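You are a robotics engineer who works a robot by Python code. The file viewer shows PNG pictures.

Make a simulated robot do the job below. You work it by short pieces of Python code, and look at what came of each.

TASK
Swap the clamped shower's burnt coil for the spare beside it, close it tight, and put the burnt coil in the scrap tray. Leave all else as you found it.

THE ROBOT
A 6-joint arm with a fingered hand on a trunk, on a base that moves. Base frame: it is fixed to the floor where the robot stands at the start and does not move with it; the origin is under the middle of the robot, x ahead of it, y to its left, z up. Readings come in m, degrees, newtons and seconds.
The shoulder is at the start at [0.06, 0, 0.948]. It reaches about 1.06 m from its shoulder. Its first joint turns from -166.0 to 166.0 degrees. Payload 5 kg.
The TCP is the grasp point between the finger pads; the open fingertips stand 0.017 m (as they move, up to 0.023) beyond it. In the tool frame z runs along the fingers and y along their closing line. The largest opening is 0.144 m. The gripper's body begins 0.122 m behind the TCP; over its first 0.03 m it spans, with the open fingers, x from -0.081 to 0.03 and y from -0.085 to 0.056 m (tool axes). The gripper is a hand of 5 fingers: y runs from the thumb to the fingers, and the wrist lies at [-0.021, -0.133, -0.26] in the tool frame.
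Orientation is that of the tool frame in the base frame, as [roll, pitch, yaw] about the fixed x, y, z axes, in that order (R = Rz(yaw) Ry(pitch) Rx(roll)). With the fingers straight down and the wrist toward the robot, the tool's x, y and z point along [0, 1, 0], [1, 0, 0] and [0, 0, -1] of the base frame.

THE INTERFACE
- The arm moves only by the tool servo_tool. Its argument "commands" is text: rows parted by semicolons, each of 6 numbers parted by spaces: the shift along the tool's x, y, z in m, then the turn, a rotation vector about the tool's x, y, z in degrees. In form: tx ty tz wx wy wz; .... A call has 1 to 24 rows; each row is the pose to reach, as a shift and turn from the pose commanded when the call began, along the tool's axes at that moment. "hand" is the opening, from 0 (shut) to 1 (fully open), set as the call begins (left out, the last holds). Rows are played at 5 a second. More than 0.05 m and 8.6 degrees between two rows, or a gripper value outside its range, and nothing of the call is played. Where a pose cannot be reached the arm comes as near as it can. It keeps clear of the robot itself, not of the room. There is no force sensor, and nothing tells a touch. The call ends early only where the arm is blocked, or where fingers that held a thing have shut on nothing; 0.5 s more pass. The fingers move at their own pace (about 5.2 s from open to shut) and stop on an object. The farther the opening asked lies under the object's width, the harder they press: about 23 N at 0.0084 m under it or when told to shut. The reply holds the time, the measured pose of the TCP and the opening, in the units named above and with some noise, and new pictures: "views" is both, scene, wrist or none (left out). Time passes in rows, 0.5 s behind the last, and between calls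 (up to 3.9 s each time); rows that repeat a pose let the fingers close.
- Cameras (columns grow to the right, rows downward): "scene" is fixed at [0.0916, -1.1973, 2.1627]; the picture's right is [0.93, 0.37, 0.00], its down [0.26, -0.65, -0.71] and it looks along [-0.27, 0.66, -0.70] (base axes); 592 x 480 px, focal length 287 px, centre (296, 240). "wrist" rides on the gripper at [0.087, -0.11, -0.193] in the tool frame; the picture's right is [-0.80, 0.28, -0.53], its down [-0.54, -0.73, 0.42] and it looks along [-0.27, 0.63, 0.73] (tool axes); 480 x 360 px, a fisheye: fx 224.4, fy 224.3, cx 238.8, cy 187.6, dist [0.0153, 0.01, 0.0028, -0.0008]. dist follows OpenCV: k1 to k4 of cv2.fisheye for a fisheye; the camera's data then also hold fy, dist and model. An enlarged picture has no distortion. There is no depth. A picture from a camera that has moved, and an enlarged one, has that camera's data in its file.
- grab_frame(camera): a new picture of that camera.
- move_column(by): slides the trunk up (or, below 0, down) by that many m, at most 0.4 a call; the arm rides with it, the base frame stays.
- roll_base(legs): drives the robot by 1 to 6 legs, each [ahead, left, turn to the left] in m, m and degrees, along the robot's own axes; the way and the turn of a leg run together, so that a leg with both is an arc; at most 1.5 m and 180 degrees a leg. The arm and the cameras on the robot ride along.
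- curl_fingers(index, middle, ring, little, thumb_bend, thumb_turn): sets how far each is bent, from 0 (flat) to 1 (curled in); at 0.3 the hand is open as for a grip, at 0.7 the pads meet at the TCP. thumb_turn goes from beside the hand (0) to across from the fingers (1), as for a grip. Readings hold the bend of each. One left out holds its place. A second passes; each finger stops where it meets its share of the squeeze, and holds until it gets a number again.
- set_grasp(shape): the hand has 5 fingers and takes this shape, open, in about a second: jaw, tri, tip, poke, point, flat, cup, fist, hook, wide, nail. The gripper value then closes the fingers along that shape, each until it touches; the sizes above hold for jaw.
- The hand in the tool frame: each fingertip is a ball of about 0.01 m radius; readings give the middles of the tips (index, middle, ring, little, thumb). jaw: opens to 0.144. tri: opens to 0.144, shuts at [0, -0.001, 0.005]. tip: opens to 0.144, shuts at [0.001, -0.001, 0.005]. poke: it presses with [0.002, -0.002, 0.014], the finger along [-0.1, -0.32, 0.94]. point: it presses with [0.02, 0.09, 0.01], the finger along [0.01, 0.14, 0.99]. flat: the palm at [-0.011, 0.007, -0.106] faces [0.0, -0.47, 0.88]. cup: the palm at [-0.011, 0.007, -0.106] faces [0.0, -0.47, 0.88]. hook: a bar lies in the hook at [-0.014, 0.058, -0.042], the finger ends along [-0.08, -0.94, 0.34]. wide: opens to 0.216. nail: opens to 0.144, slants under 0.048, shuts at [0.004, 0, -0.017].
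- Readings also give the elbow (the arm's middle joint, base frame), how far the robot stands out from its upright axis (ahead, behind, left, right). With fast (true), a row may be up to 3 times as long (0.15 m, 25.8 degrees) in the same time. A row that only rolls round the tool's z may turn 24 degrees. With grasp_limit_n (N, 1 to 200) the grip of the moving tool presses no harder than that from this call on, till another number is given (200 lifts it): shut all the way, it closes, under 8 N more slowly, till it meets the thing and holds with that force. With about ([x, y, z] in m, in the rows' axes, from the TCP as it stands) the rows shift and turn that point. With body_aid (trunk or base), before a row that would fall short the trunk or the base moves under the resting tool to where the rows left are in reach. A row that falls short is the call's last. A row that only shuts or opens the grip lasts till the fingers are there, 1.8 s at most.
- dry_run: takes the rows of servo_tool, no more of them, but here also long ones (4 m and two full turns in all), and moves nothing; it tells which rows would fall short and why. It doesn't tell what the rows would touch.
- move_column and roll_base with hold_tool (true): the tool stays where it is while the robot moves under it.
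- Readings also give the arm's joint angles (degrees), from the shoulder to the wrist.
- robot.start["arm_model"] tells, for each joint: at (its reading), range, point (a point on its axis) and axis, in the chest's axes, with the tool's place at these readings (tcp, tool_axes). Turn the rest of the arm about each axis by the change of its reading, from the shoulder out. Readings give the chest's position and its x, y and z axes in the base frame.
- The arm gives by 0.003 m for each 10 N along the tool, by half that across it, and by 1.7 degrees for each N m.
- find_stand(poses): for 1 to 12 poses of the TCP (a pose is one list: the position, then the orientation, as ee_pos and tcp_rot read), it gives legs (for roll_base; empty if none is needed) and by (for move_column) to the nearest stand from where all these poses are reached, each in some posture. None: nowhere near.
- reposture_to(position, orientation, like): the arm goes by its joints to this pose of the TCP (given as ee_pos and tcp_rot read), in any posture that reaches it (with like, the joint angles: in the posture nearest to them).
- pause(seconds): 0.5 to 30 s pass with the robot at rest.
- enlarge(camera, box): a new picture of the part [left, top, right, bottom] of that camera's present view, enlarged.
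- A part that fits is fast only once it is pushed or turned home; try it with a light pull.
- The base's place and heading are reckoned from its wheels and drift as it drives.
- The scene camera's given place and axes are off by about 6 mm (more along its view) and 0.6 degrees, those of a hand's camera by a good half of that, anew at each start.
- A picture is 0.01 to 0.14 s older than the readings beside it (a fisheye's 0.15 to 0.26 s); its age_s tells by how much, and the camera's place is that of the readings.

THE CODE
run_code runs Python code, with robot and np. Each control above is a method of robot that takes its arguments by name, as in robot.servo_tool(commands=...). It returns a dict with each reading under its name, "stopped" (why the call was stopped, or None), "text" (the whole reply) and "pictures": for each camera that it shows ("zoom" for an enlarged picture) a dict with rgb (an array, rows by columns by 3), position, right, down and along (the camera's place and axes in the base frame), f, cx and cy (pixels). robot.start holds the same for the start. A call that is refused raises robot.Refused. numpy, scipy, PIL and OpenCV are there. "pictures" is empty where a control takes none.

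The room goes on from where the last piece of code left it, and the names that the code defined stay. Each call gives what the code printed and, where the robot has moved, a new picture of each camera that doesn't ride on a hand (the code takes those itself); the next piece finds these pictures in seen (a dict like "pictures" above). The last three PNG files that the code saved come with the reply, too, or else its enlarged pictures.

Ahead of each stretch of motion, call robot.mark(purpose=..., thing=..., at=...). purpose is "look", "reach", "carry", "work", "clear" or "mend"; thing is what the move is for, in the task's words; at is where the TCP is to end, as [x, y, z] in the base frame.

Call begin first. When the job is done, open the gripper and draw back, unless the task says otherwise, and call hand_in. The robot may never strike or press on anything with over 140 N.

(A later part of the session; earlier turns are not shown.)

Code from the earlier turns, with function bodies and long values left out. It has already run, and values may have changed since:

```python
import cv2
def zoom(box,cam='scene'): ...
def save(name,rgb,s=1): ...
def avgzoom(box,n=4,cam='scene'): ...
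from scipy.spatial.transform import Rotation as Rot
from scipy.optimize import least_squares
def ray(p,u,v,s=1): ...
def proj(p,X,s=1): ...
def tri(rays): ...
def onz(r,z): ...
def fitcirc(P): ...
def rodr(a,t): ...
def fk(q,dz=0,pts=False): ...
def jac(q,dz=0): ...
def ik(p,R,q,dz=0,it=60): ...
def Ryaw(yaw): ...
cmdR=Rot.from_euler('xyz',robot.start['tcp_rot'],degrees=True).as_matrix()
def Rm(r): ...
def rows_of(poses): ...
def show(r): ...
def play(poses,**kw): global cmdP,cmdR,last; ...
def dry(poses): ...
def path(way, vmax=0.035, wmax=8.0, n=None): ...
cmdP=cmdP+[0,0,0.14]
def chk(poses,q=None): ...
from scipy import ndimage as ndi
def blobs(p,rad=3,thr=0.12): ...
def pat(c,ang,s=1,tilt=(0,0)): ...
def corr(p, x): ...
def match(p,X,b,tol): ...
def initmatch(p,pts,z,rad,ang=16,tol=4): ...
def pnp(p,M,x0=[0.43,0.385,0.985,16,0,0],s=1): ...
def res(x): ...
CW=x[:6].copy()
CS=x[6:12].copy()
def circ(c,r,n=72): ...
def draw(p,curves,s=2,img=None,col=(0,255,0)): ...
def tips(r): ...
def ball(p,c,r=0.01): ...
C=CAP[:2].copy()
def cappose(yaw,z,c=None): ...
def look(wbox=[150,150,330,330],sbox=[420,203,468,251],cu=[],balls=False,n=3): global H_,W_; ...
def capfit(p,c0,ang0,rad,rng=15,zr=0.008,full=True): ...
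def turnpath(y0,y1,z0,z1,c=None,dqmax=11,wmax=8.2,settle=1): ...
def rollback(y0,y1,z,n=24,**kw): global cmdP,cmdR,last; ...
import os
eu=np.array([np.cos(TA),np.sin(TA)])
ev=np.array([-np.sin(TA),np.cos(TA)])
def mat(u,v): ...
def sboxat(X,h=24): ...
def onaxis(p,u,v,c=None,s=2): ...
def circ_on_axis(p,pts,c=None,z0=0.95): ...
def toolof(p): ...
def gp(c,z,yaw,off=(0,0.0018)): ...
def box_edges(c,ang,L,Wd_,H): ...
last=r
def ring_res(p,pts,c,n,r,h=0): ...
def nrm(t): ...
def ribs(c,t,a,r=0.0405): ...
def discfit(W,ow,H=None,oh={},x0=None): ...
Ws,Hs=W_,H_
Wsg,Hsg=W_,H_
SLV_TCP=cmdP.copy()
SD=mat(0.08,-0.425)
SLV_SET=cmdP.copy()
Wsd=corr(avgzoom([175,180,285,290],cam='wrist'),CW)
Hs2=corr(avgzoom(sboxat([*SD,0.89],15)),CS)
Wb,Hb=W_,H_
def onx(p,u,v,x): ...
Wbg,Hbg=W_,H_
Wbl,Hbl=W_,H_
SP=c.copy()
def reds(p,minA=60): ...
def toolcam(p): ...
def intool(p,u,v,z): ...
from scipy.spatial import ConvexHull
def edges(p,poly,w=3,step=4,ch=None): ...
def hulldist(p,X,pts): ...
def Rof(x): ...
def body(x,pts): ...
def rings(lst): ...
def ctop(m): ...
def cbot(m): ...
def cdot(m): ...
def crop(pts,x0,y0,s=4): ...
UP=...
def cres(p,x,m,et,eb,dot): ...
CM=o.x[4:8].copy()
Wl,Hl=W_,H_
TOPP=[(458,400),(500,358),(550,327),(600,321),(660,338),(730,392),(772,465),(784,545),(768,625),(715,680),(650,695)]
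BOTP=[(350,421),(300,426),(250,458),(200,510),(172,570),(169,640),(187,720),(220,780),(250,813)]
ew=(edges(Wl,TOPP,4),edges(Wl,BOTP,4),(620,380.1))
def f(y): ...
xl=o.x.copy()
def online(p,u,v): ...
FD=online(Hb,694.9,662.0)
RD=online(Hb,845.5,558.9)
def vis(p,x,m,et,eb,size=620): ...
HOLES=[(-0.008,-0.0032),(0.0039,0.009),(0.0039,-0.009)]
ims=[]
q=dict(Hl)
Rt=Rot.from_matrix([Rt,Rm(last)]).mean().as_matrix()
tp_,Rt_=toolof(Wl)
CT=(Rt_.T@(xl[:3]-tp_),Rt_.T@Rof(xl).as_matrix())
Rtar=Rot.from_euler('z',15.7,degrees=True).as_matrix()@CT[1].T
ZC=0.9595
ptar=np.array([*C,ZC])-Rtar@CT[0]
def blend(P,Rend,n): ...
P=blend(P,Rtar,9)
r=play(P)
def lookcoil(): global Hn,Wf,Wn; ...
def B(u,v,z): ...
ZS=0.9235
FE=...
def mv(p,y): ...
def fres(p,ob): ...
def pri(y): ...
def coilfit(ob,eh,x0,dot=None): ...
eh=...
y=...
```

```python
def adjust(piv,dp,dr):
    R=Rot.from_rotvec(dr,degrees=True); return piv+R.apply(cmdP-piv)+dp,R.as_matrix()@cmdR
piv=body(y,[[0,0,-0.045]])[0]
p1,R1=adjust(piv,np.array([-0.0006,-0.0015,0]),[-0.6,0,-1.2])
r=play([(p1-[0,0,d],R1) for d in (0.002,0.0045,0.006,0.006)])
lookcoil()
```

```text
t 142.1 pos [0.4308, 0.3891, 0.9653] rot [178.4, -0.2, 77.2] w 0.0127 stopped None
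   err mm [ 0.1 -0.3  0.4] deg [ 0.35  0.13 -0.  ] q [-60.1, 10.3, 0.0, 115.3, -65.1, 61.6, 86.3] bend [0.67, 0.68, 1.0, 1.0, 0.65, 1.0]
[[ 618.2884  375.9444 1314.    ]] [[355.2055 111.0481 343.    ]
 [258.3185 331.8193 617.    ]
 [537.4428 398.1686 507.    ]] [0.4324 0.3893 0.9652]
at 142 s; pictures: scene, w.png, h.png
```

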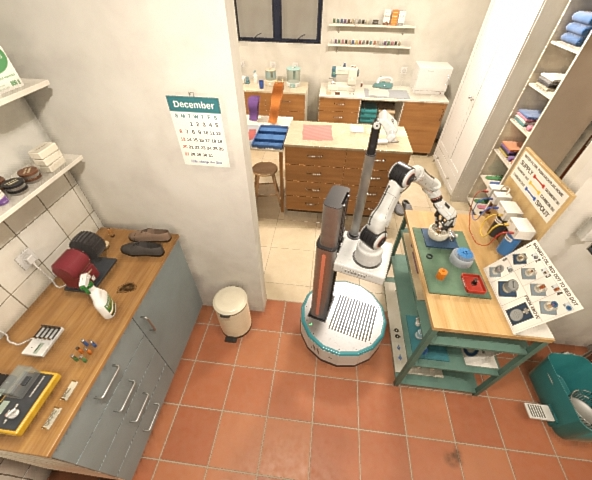

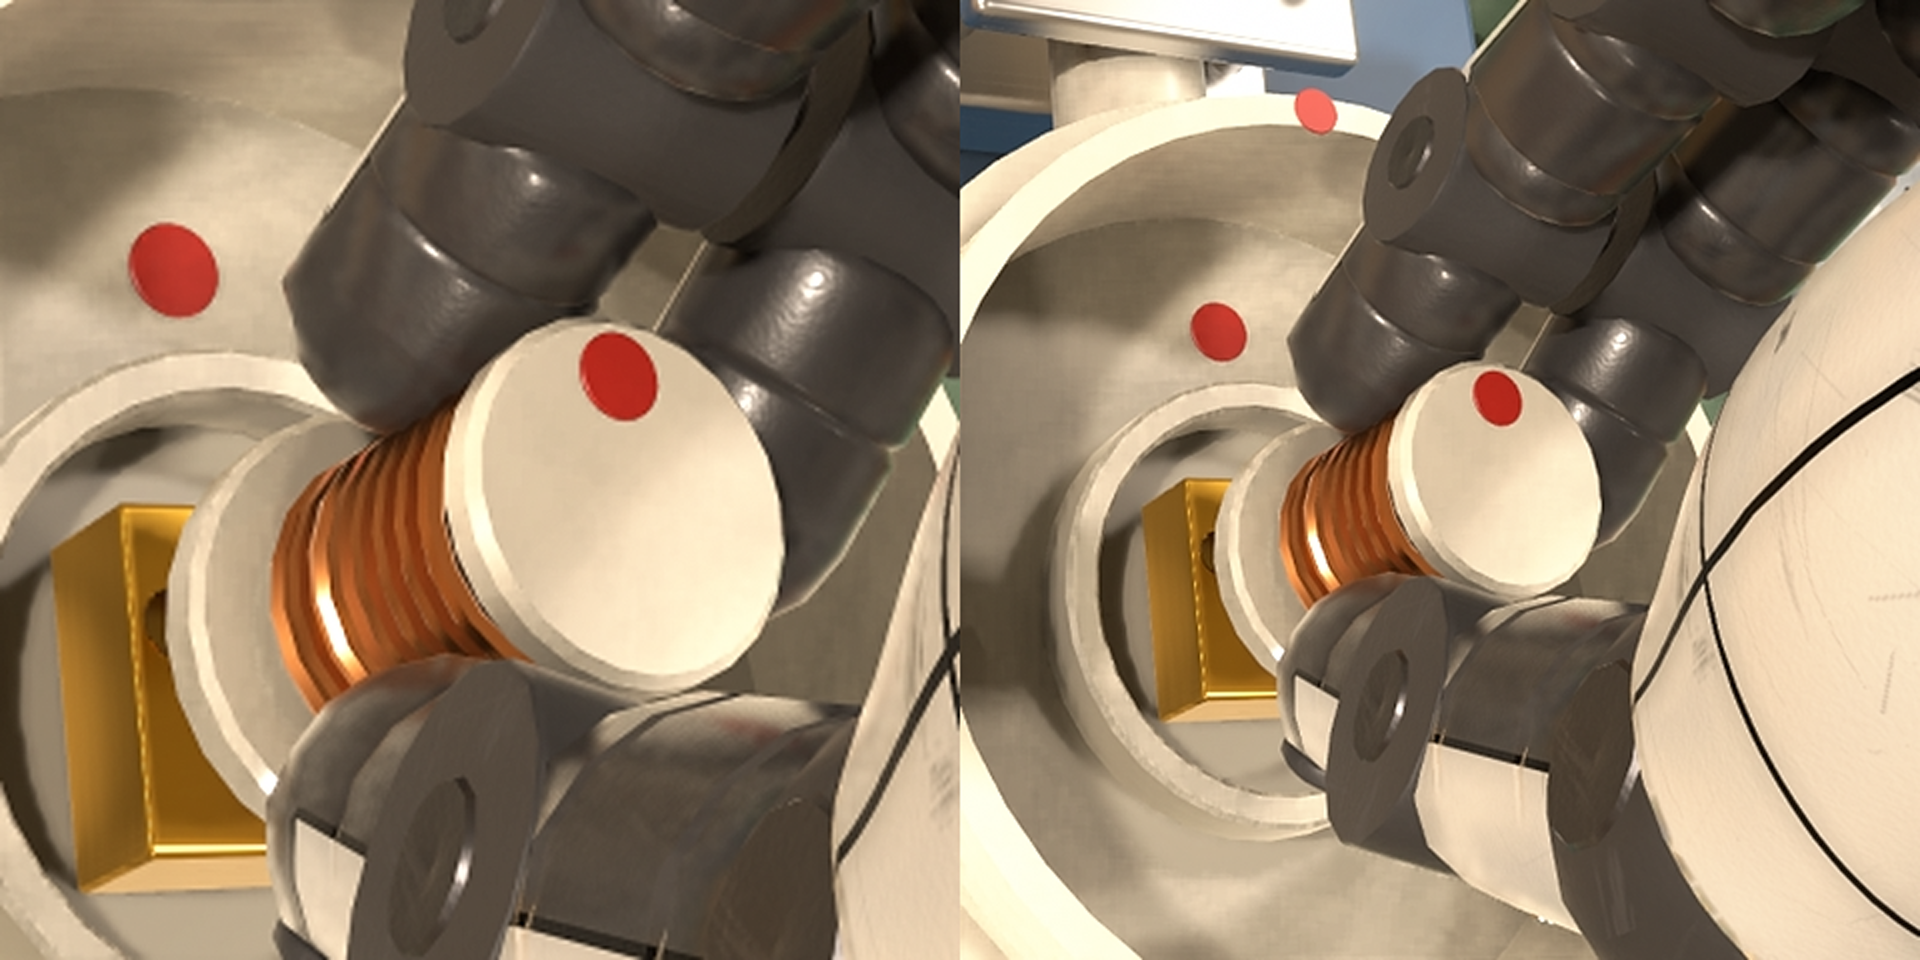

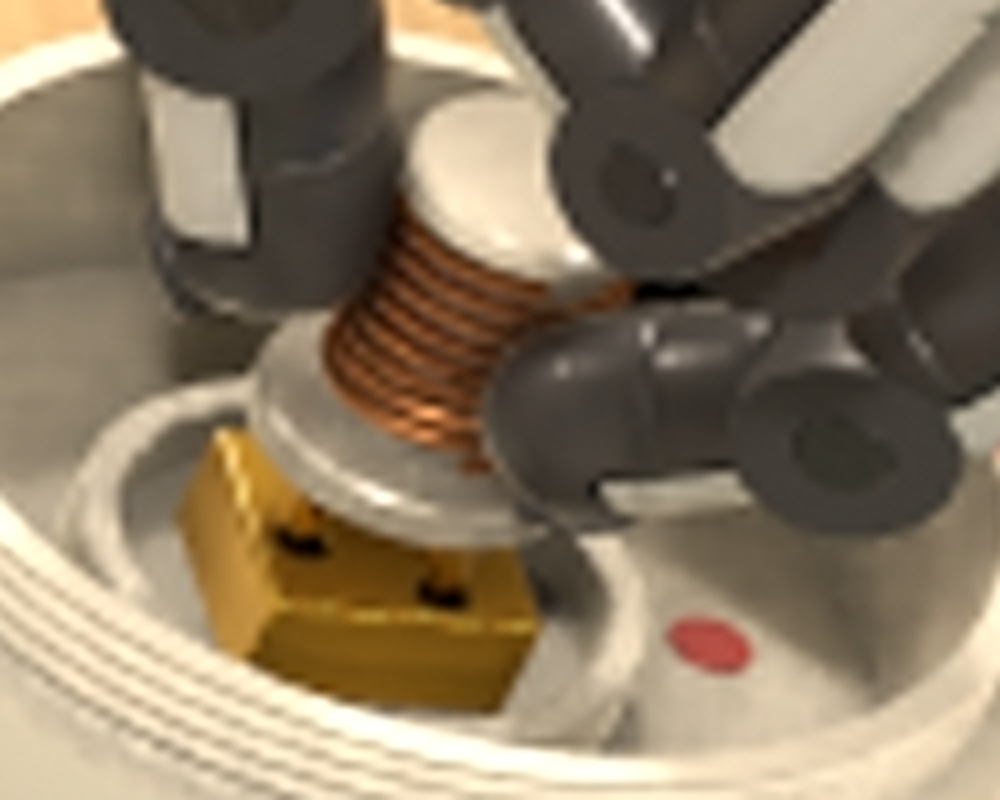

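```python
eh=(edges(Hn,crop([(411,165),(422,125),(455,99),(500,93)],170,170),1.5,2),edges(Hn,crop([(298,318),(265,345),(248,392),(258,440),(296,484),(350,521),(410,542),(470,547)],170,170),1.5,2,ch=np.array([0,0,1.])),None)
y=coilfit(dict(fd=(258.3,331.8),rd=(355.2,111.0),c1=(1184-960,479),c2=(1161-960,720),c3=(1141-960,508)),eh,[*C,0.970,0,0,15.7]); os.remove('b.png')
```

```text
coil [ 0.432   0.3899  0.9706  0.2942  0.8268 15.9683] cam [-0.0018  0.0014  0.0002  0.0895  0.2898 -0.1537]
pin tips off (mm) [-0.83  0.15  1.2 ] top off [-0.17 -0.08 11.09]
at 142 s; pictures: none, as the robot has not moved
```

```python
p1=cmdP+[0.0004,0,0]; R1=cmdR.copy(); HOME=p1-[0,0,0.0111]
robot.mark(purpose='work',thing='spare coil',at=list(HOME))
r=play([(p1-[0,0,d],R1) for d in (0.001,0.0025,0.0045,0.007,0.0095,0.012,0.014,0.014)]); print(r['fingertips'])
lookcoil(); save('h.png',np.hstack([Hn['rgb'][190:370,190:380],Hb['rgb'][190:370,190:380]]),4); save('w.png',Wf['rgb'],2)
```

```text
t 143.9 pos [0.4313, 0.3878, 0.9538] rot [178.3, -0.3, 77.1] w 0.0129 stopped None
   err mm [ 0.2 -1.6  2.9] deg [ 0.43  0.01 -0.1 ] q [-60.1, 11.2, 0.0, 115.9, -65.7, 60.4, 88.3] bend [0.67, 0.68, 1.0, 1.0, 0.65, 1.0]
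[[0.0132, 0.0146, 0.0068], [-0.013, 0.0133, 0.0047], [-0.0351, -0.0062, -0.0931], [-0.0531, -0.0071, -0.1003], [-0.0002, -0.0194, 0.0032]]
[[ 620.5457  370.8796 1312.    ]] [[395.049   76.1975 357.    ]
 [294.3634 304.1988 644.    ]
 [538.6243 394.7874 515.    ]] [0.4311 0.3884 0.9547]
at 144 s; pictures: scene, h.png, w.png
```

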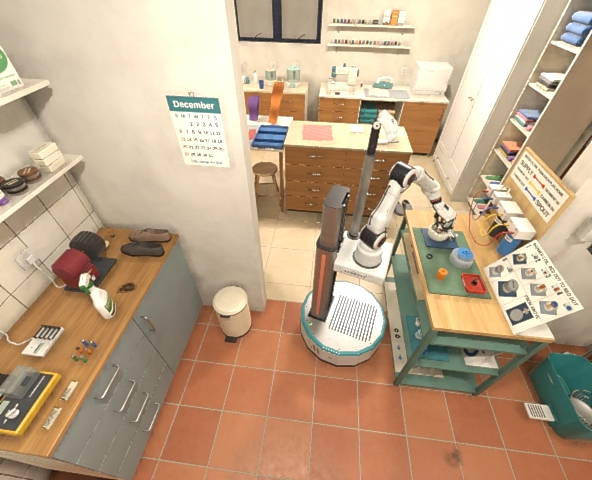

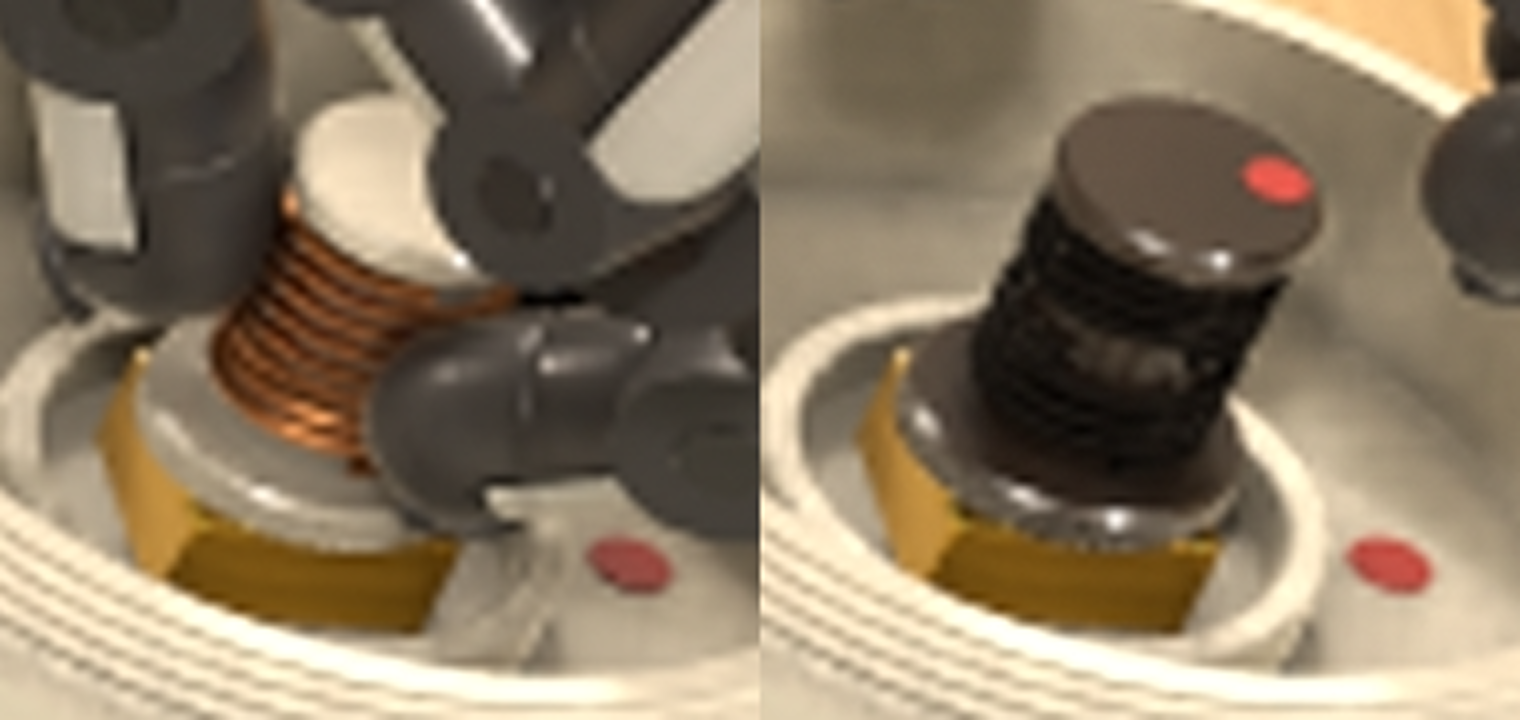

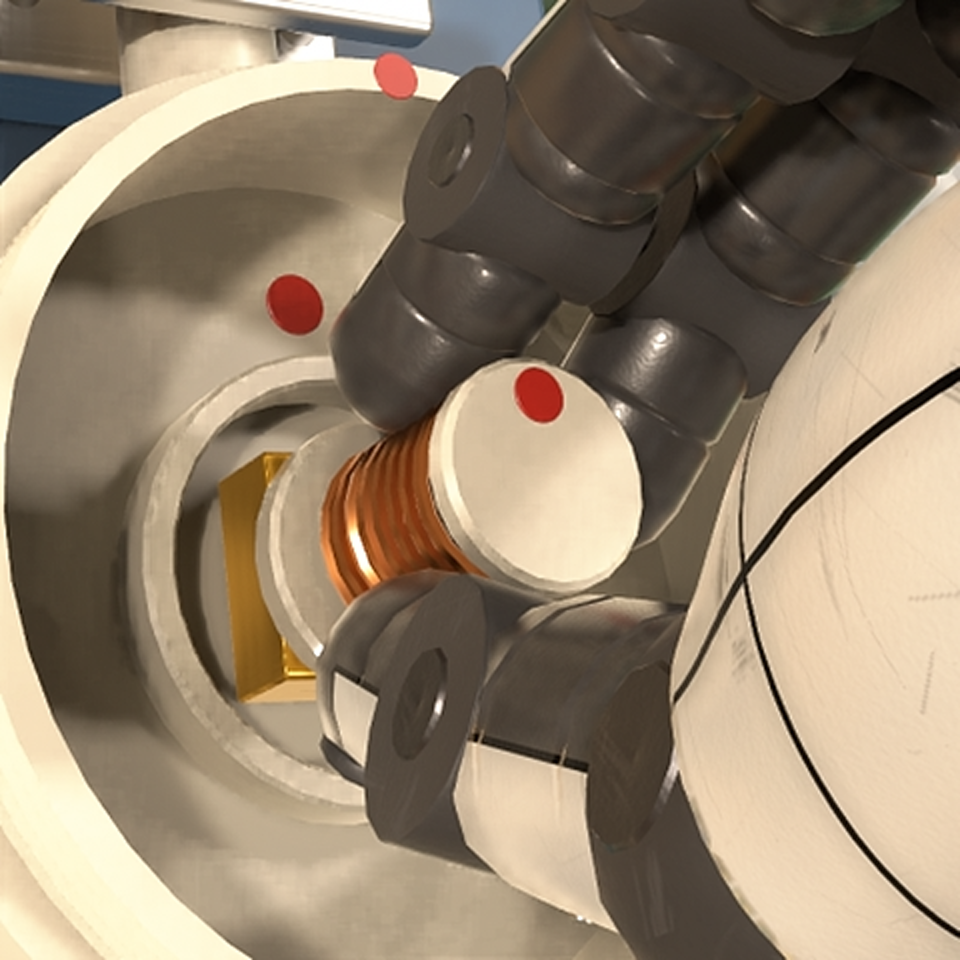

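```python
Hseat,Wseat=Hn,Wf
r=play([(HOME+[0,0,d],R1) for d in (-0.0045,-0.0045,-0.002,0.0005,0.0015,0.0015)]); print(r['fingertips'])
lookcoil(); save('h.png',np.hstack([Hn['rgb'][190:370,190:380],Hseat['rgb'][190:370,190:380]]),4); save('w.png',np.hstack([Wf['rgb'][130:380,80:350],Wseat['rgb'][130:380,80:350]]),3)
def shift(a,b,box):
    x0,y0,x1,y1=box; A=a['rgb'].astype(np.float32).mean(2); Bm=b['rgb'].astype(np.float32).mean(2); yy,xx=np.mgrid[y0:y1,x0:x1]
    def f(s): 
        v=ndi.map_coordinates(A,[yy+s[1],xx+s[0]],order=3); w=Bm[y0:y1,x0:x1]; return ((v-v.mean())/v.std()-(w-w.mean())/w.std()).ravel()
    return least_squares(f,[0.1,0.1],diff_step=1e-2).x
print('flange',shift(Hn,Hseat,(225,295,285,335)),'top',shift(Hn,Hseat,(262,210,292,260)),'hand',shift(Hn,Hseat,(380,60,520,200)))
```

```text
t 145.1 pos [0.4311, 0.3879, 0.9542] rot [178.2, 0.0, 77.1] w 0.0127 stopped None
   err mm [-0.  -1.5 -1.1] deg [ 0.11 -0.02 -0.1 ] q [-60.2, 11.3, 0.0, 115.7, -65.7, 60.9, 87.9] bend [0.67, 0.68, 1.0, 1.0, 0.65, 1.0]
[[0.0132, 0.0146, 0.0068], [-0.0129, 0.0135, 0.006], [-0.0351, -0.0062, -0.0931], [-0.0531, -0.0071, -0.1003], [-0.0002, -0.0194, 0.0032]]
[[ 620.0224  370.0483 1315.    ]] [[396.4268  75.8014 355.    ]
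 [294.6612 303.9047 645.    ]
 [538.0835 394.2092 509.    ]] [0.4321 0.3896 0.9548]
flange [ 0.0575 -0.0691] top [-0.0111  0.0046] hand [ 0.6911 -2.6941]
at 145 s; pictures: scene, h.png, w.png
```

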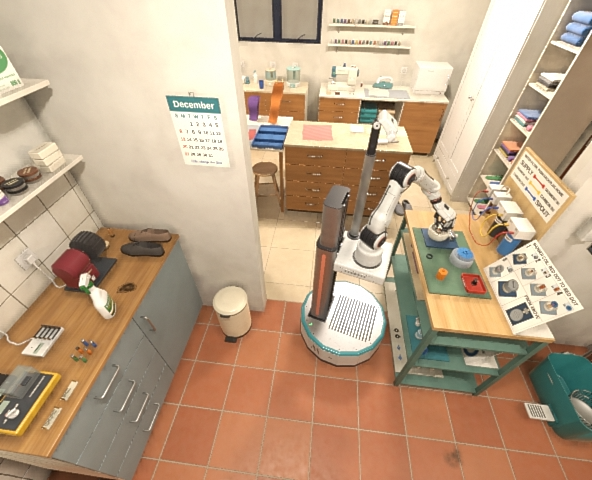

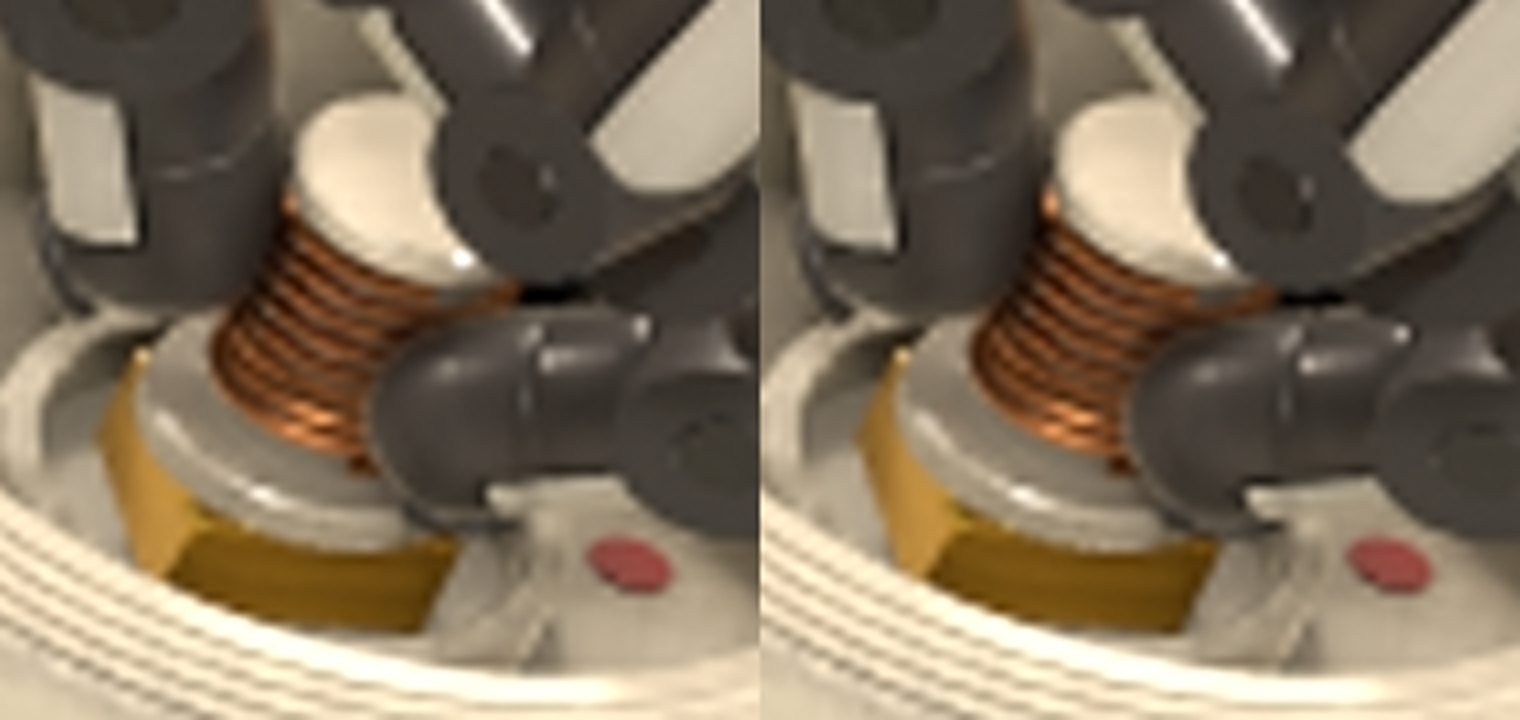

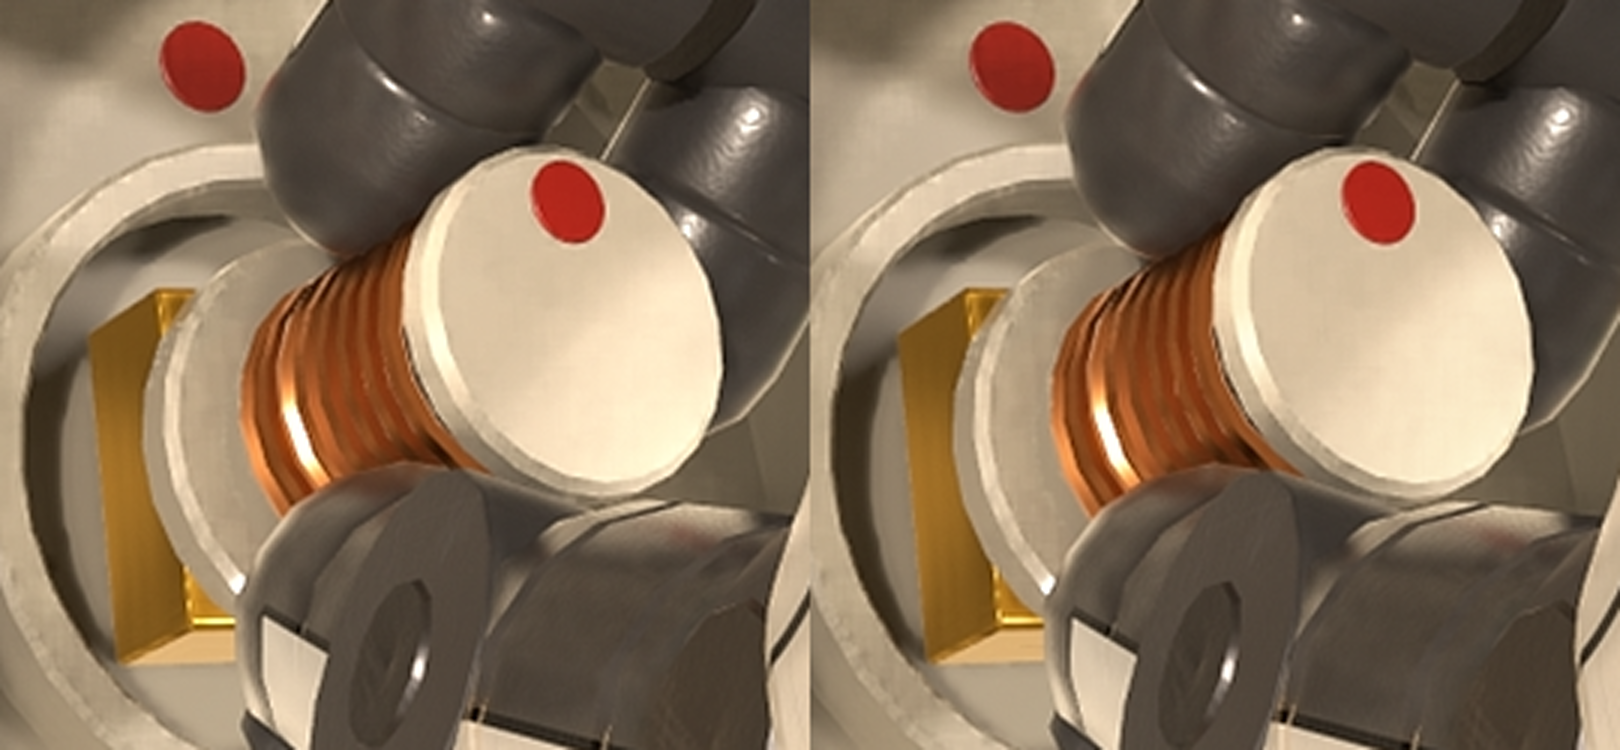

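```python
robot.mark(purpose='clear',thing='spare coil',at=list(HOME+[0,0,0.04]))
r=play([(cmdP,cmdR)],hand=0.28); assert r['gripper_width']>0.034
r=play(blend([(cmdP+[0,0,d],None) for d in (0.006,0.02,0.038)],Ryaw(77),3))
lookcoil(); print('dot now',reds(Hn),'burnt was',reds(Hb))
save('c.png',np.hstack([Hn['rgb'][190:370,190:380],Hb['rgb'][190:370,190:380]]),3)
pg=SLV_SET-[0,0,0.001]
robot.mark(purpose='reach',thing='orange sleeve',at=list(pg))
P=path([(*cmdP,77),(0.434,0.365,1.008,73),(0.455,0.22,1.0,46),(pg[0]-0.002,pg[1]+0.012,0.96,22),(pg[0],pg[1],0.93,20)],vmax=0.033,wmax=7)
P+=P[-1:]; chk(P); r=play(P,hand=0.43); print(r['fingertips'])
look(wbox=[175,180,285,290],sbox=sboxat([*SD,0.89],15)); os.remove('h.png')
save('w.png',np.hstack([W_['rgb'],Ws['rgb']]),2)
```

```text
t 146.8 pos [0.4304, 0.3897, 0.9552] rot [178.3, -0.1, 77.2] w 0.0411 stopped None
   err mm [-0.7  0.3 -0.1] deg [ 0.23  0.05 -0.  ] q [-60.2, 11.2, 0.0, 115.6, -65.6, 60.9, 87.8] bend [0.59, 0.59, 0.96, 0.97, 0.59, 1.0]
t 148.0 pos [0.4298, 0.389, 0.9923] rot [-179.8, 0.1, 77.1] w 0.0411 stopped None
   err mm [-1.3 -0.4 -1. ] deg [-0.05  0.22  0.1 ] q [-59.2, 8.2, 0.0, 112.8, -61.6, 64.8, 79.3] bend [0.59, 0.59, 0.95, 0.96, 0.59, 1.0]
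[[ 164.2066   29.3973  818.    ]
 [  31.9512  347.2025 1301.    ]
 [ 328.5107  516.6232 1120.    ]] [[252.6758 180.2879 330.    ]
 [167.2951 379.6874 571.    ]
 [355.5843 486.09   439.    ]] [0.4307 0.3876 0.9924]
dot now [[638.2143 470.7245  98.    ]
 [845.4709 558.8689 103.    ]
 [694.8279 662.1503 183.    ]] burnt was [[637.9198 469.8827 162.    ]
 [845.4709 558.8689 103.    ]
 [694.9111 662.0222 180.    ]]
n 13 err 0.0 minsv 0.116 maxdq 4.2 q [-28.   5.   0. 127. -63.  73. 104.]
t 150.8 pos [0.4758, 0.071, 0.9311] rot [-179.7, 0.3, 20.0] w 0.0622 stopped None
   err mm [-0.8 -0.3  1.1] deg [ 0.18  0.38 -0.  ] q [-27.9, 4.4, 0.0, 127.5, -62.2, 72.8, 102.7] bend [0.53, 0.53, 0.95, 0.96, 0.53, 1.0]
[[0.0124, 0.0406, 0.0055], [-0.0134, 0.0403, 0.0053], [-0.0353, -0.0101, -0.0783], [-0.0511, -0.0125, -0.0883], [-0.0005, -0.0418, 0.0038]]
at 151 s; pictures: scene, c.png, w.png
```

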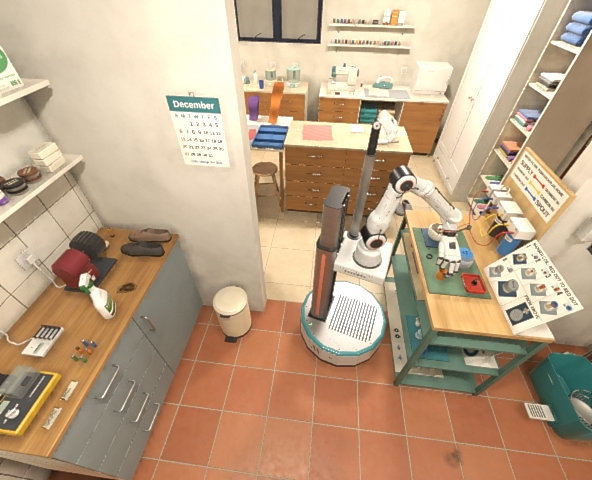

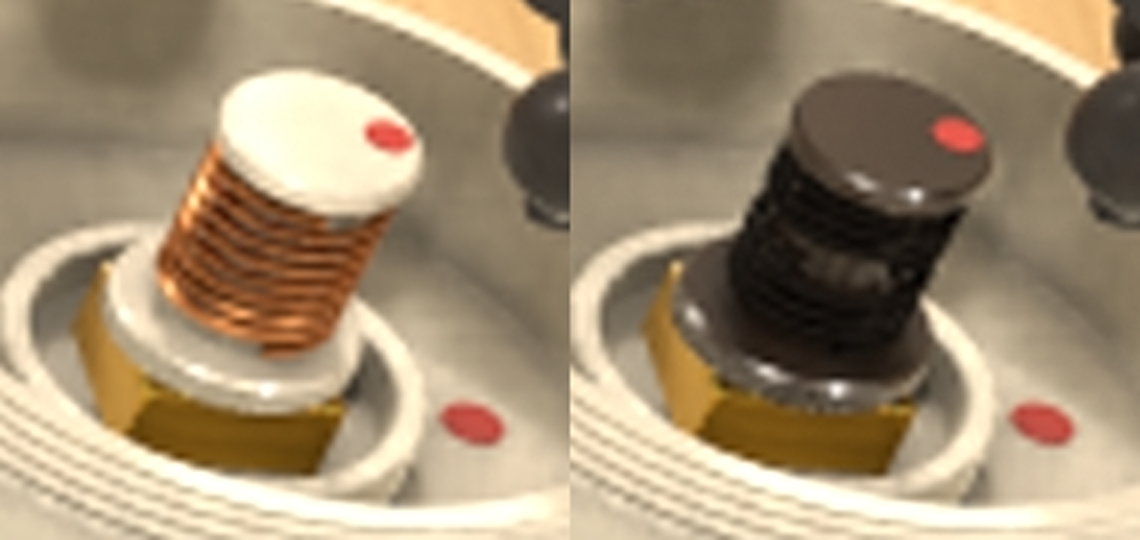

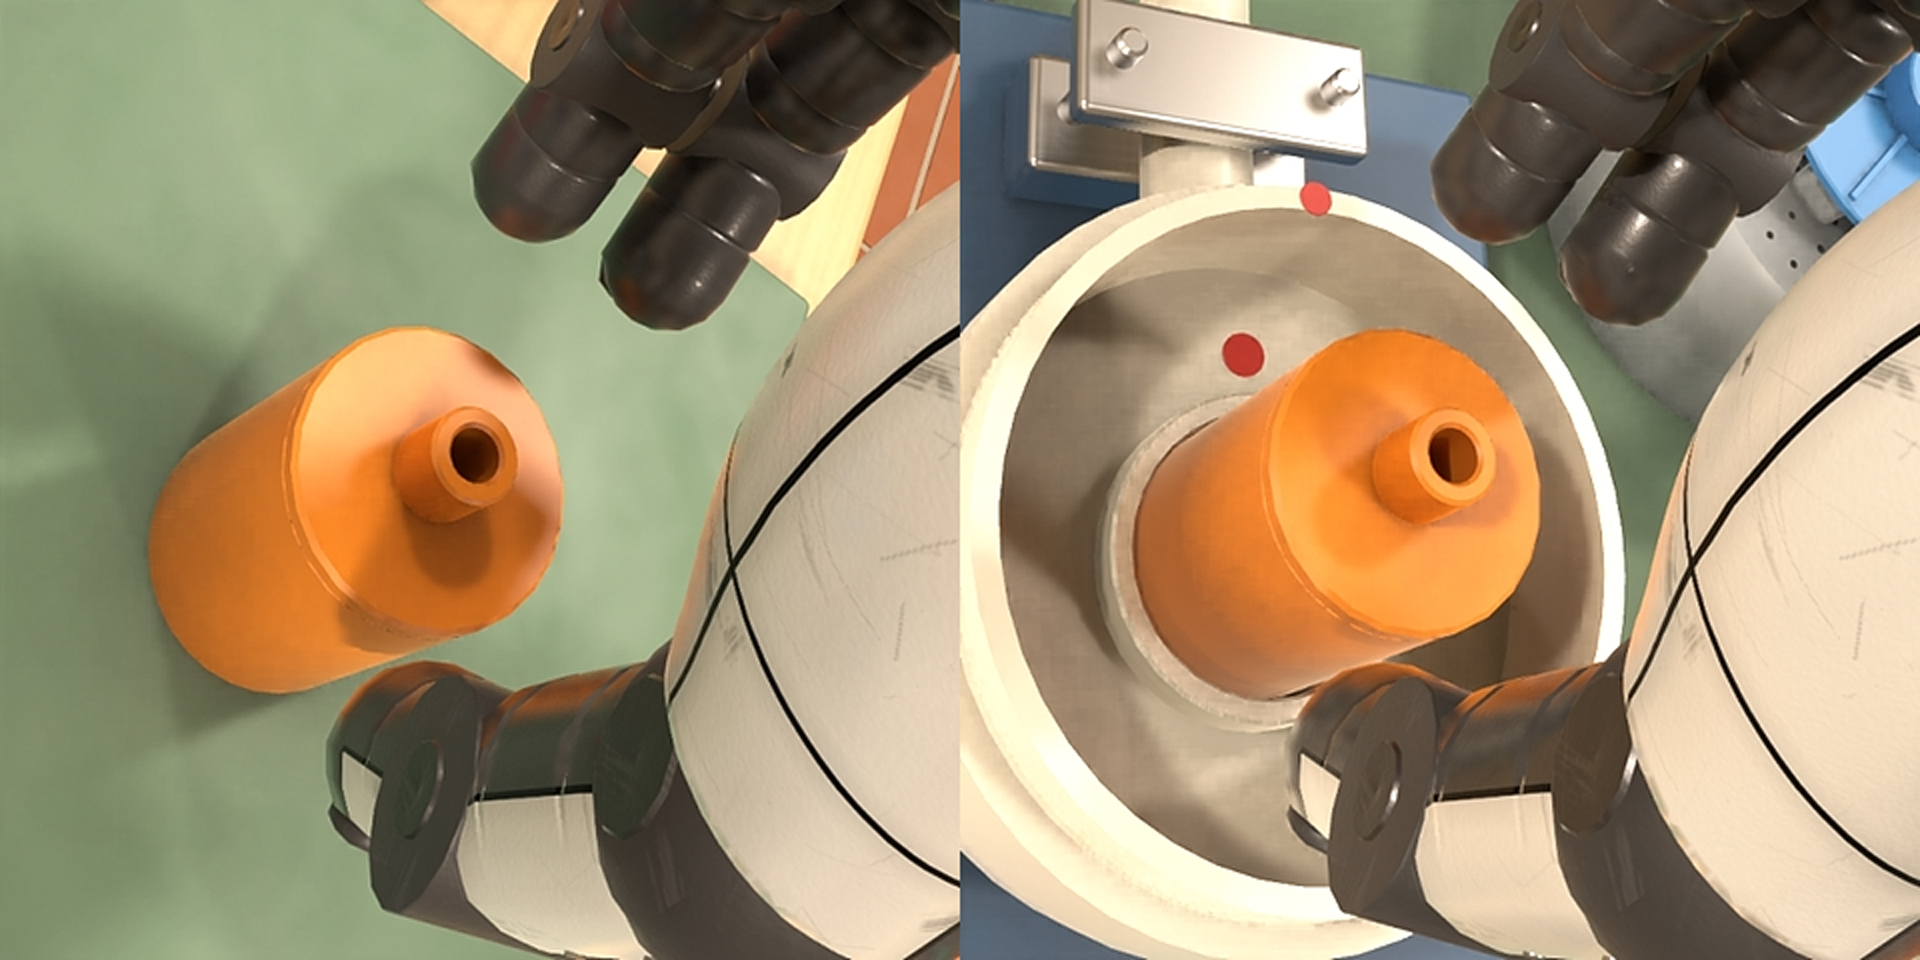

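```python
st=tri([ray(W_,475,454,2),ray(Hs2,808-480,193,1)]); print(st,toolof(W_)[0])
zst=st[0][2]
now=intool(W_,475,454,0.9305-zst); ref=intool(Ws,493,455,0.9918-0.979); print(now,ref,intool(Wsd,614,392,0.8985-zst))
d=np.clip((now-ref)*0.7,-0.002,0.002); d[2]=0
pt=cmdP+cmdR@d; zg=float(np.clip(zst-0.017,0.896,0.899)); print(d,zg)
r=play([(np.array([pt[0],pt[1],zg+dd]),cmdR) for dd in (0.026,0.015,0.006,0.0015,0)])
r=play([(cmdP,cmdR)]*3,hand=0.15,grasp_limit_n=14); print(r['fingertips'])
look(wbox=[185,170,295,280],sbox=sboxat([*SD,0.89],15)); os.remove('h.png')
save('w.png',np.hstack([W_['rgb'],Wsg['rgb']]),2)
```

```text
(array([0.4782, 0.0694, 0.9141]), [0.0005595902727150764, 0.0005595902727150931]) [0.4759 0.0687 0.9304]
[0.0029 0.0006 0.0164] [ 0.0018 -0.0001  0.0128] [ 0.0012  0.0011 -0.0156]
[0.0007 0.0004 0.    ] 0.897090887246967
t 152.2 pos [0.4763, 0.0708, 0.8969] rot [-179.7, 0.4, 19.9] w 0.0622 stopped None
   err mm [-1.2 -0.4 -0.2] deg [ 0.15  0.48 -0.1 ] q [-28.0, 8.4, 0.0, 128.6, -62.8, 68.3, 108.3] bend [0.53, 0.53, 0.95, 0.96, 0.53, 1.0]
t 153.9 pos [0.4762, 0.0708, 0.8969] rot [-179.7, 0.4, 19.9] w 0.0398 stopped None
   err mm [-1.3 -0.4 -0.2] deg [ 0.15  0.48 -0.1 ] q [-28.0, 8.4, 0.0, 128.6, -62.8, 68.4, 108.3] bend [0.59, 0.6, 1.0, 1.0, 0.59, 1.0]
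[[0.0121, 0.0301, 0.0048], [-0.0129, 0.0282, 0.0058], [-0.0347, -0.009, -0.0894], [-0.0521, -0.0088, -0.0978], [-0.0002, -0.0289, 0.0046]]
at 154 s; pictures: scene, w.png
```

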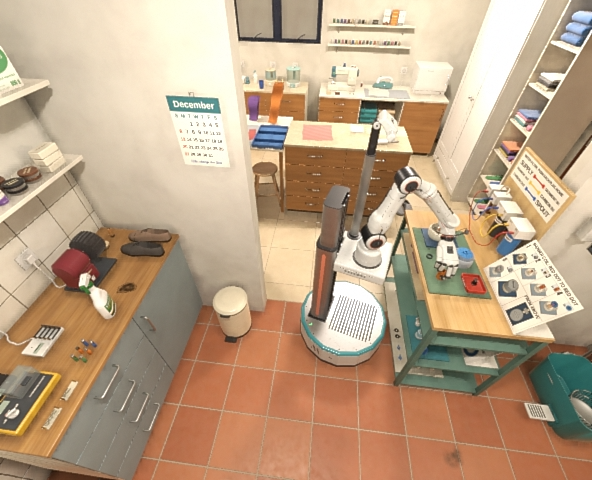

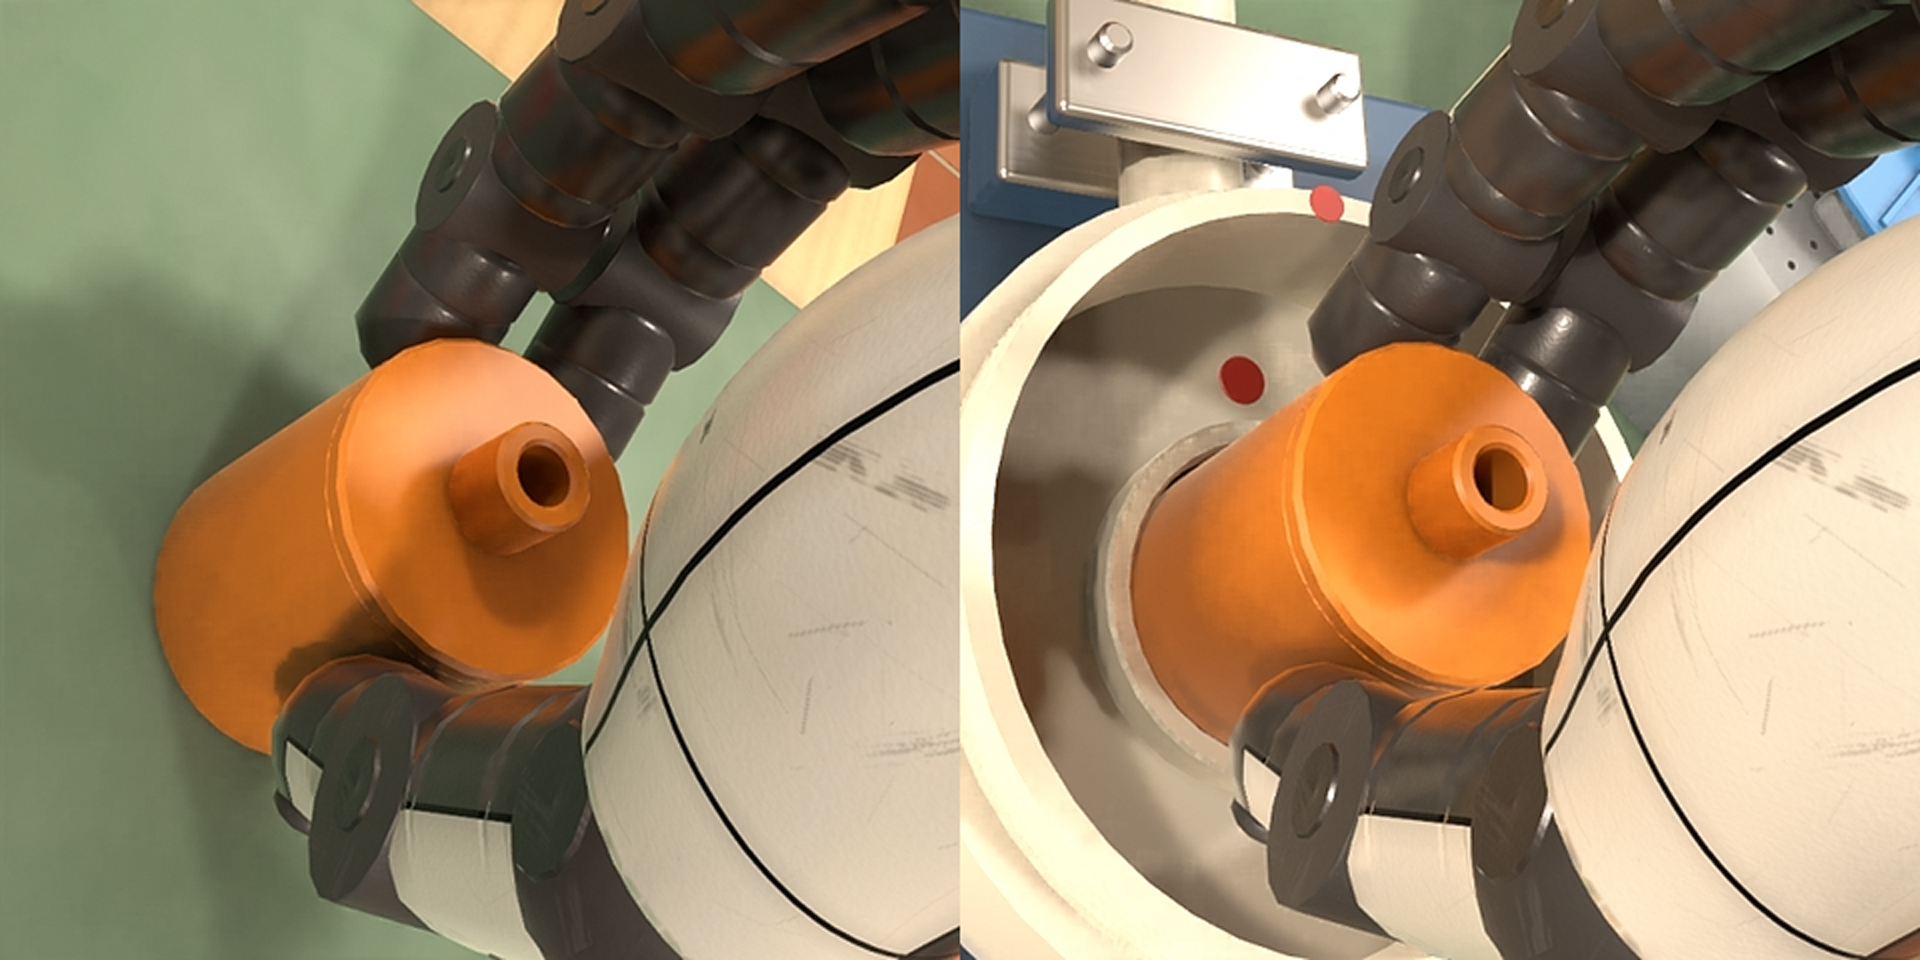

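```python
pd=SLV_TCP+[0.0003,0,0]
robot.mark(purpose='carry',thing='orange sleeve',at=list(pd))
P=[(cmdP+[0,0,0.006],cmdR)]+path([(*(cmdP+[0,0,0.006]),20),(cmdP[0]-0.002,cmdP[1]+0.012,0.95,22),(0.455,0.21,1.02,46),(0.436,0.345,1.04,73),(pd[0],pd[1],1.03,80)],vmax=0.03,wmax=6.5)
P+=[(np.array([pd[0],pd[1],zz]),Ryaw(80)) for zz in (1.024,1.014,1.003,0.993,0.986,0.983,0.983)]
chk(P); r=play(P); print(r['fingertips'])
look(wbox=[185,170,295,280],sbox=sboxat([*C,0.965],15),n=5); print(reds(W_),toolof(W_)[0])
```

```text
n 22 err 0.0 minsv 0.111 maxdq 4.7 q [-59.   9.   0. 114. -62.  61.  80.]
t 158.6 pos [0.4304, 0.3895, 0.9845] rot [-179.8, -0.1, 79.8] w 0.0386 stopped None
   err mm [-0.2 -0.7  1.5] deg [ 0.13  0.18 -0.2 ] q [-58.7, 8.2, 0.0, 114.4, -61.3, 60.9, 79.5] bend [0.59, 0.6, 1.0, 1.0, 0.6, 1.0]
[[0.0122, 0.0292, 0.0054], [-0.0129, 0.0282, 0.0058], [-0.0352, -0.0058, -0.0928], [-0.053, -0.0081, -0.0993], [-0.0002, -0.0289, 0.0046]]
[[304.2277 258.2653 213.    ]
 [226.9724 422.668  381.    ]] [0.4302 0.3891 0.9835]
at 159 s; pictures: scene, w.png, h.png
```

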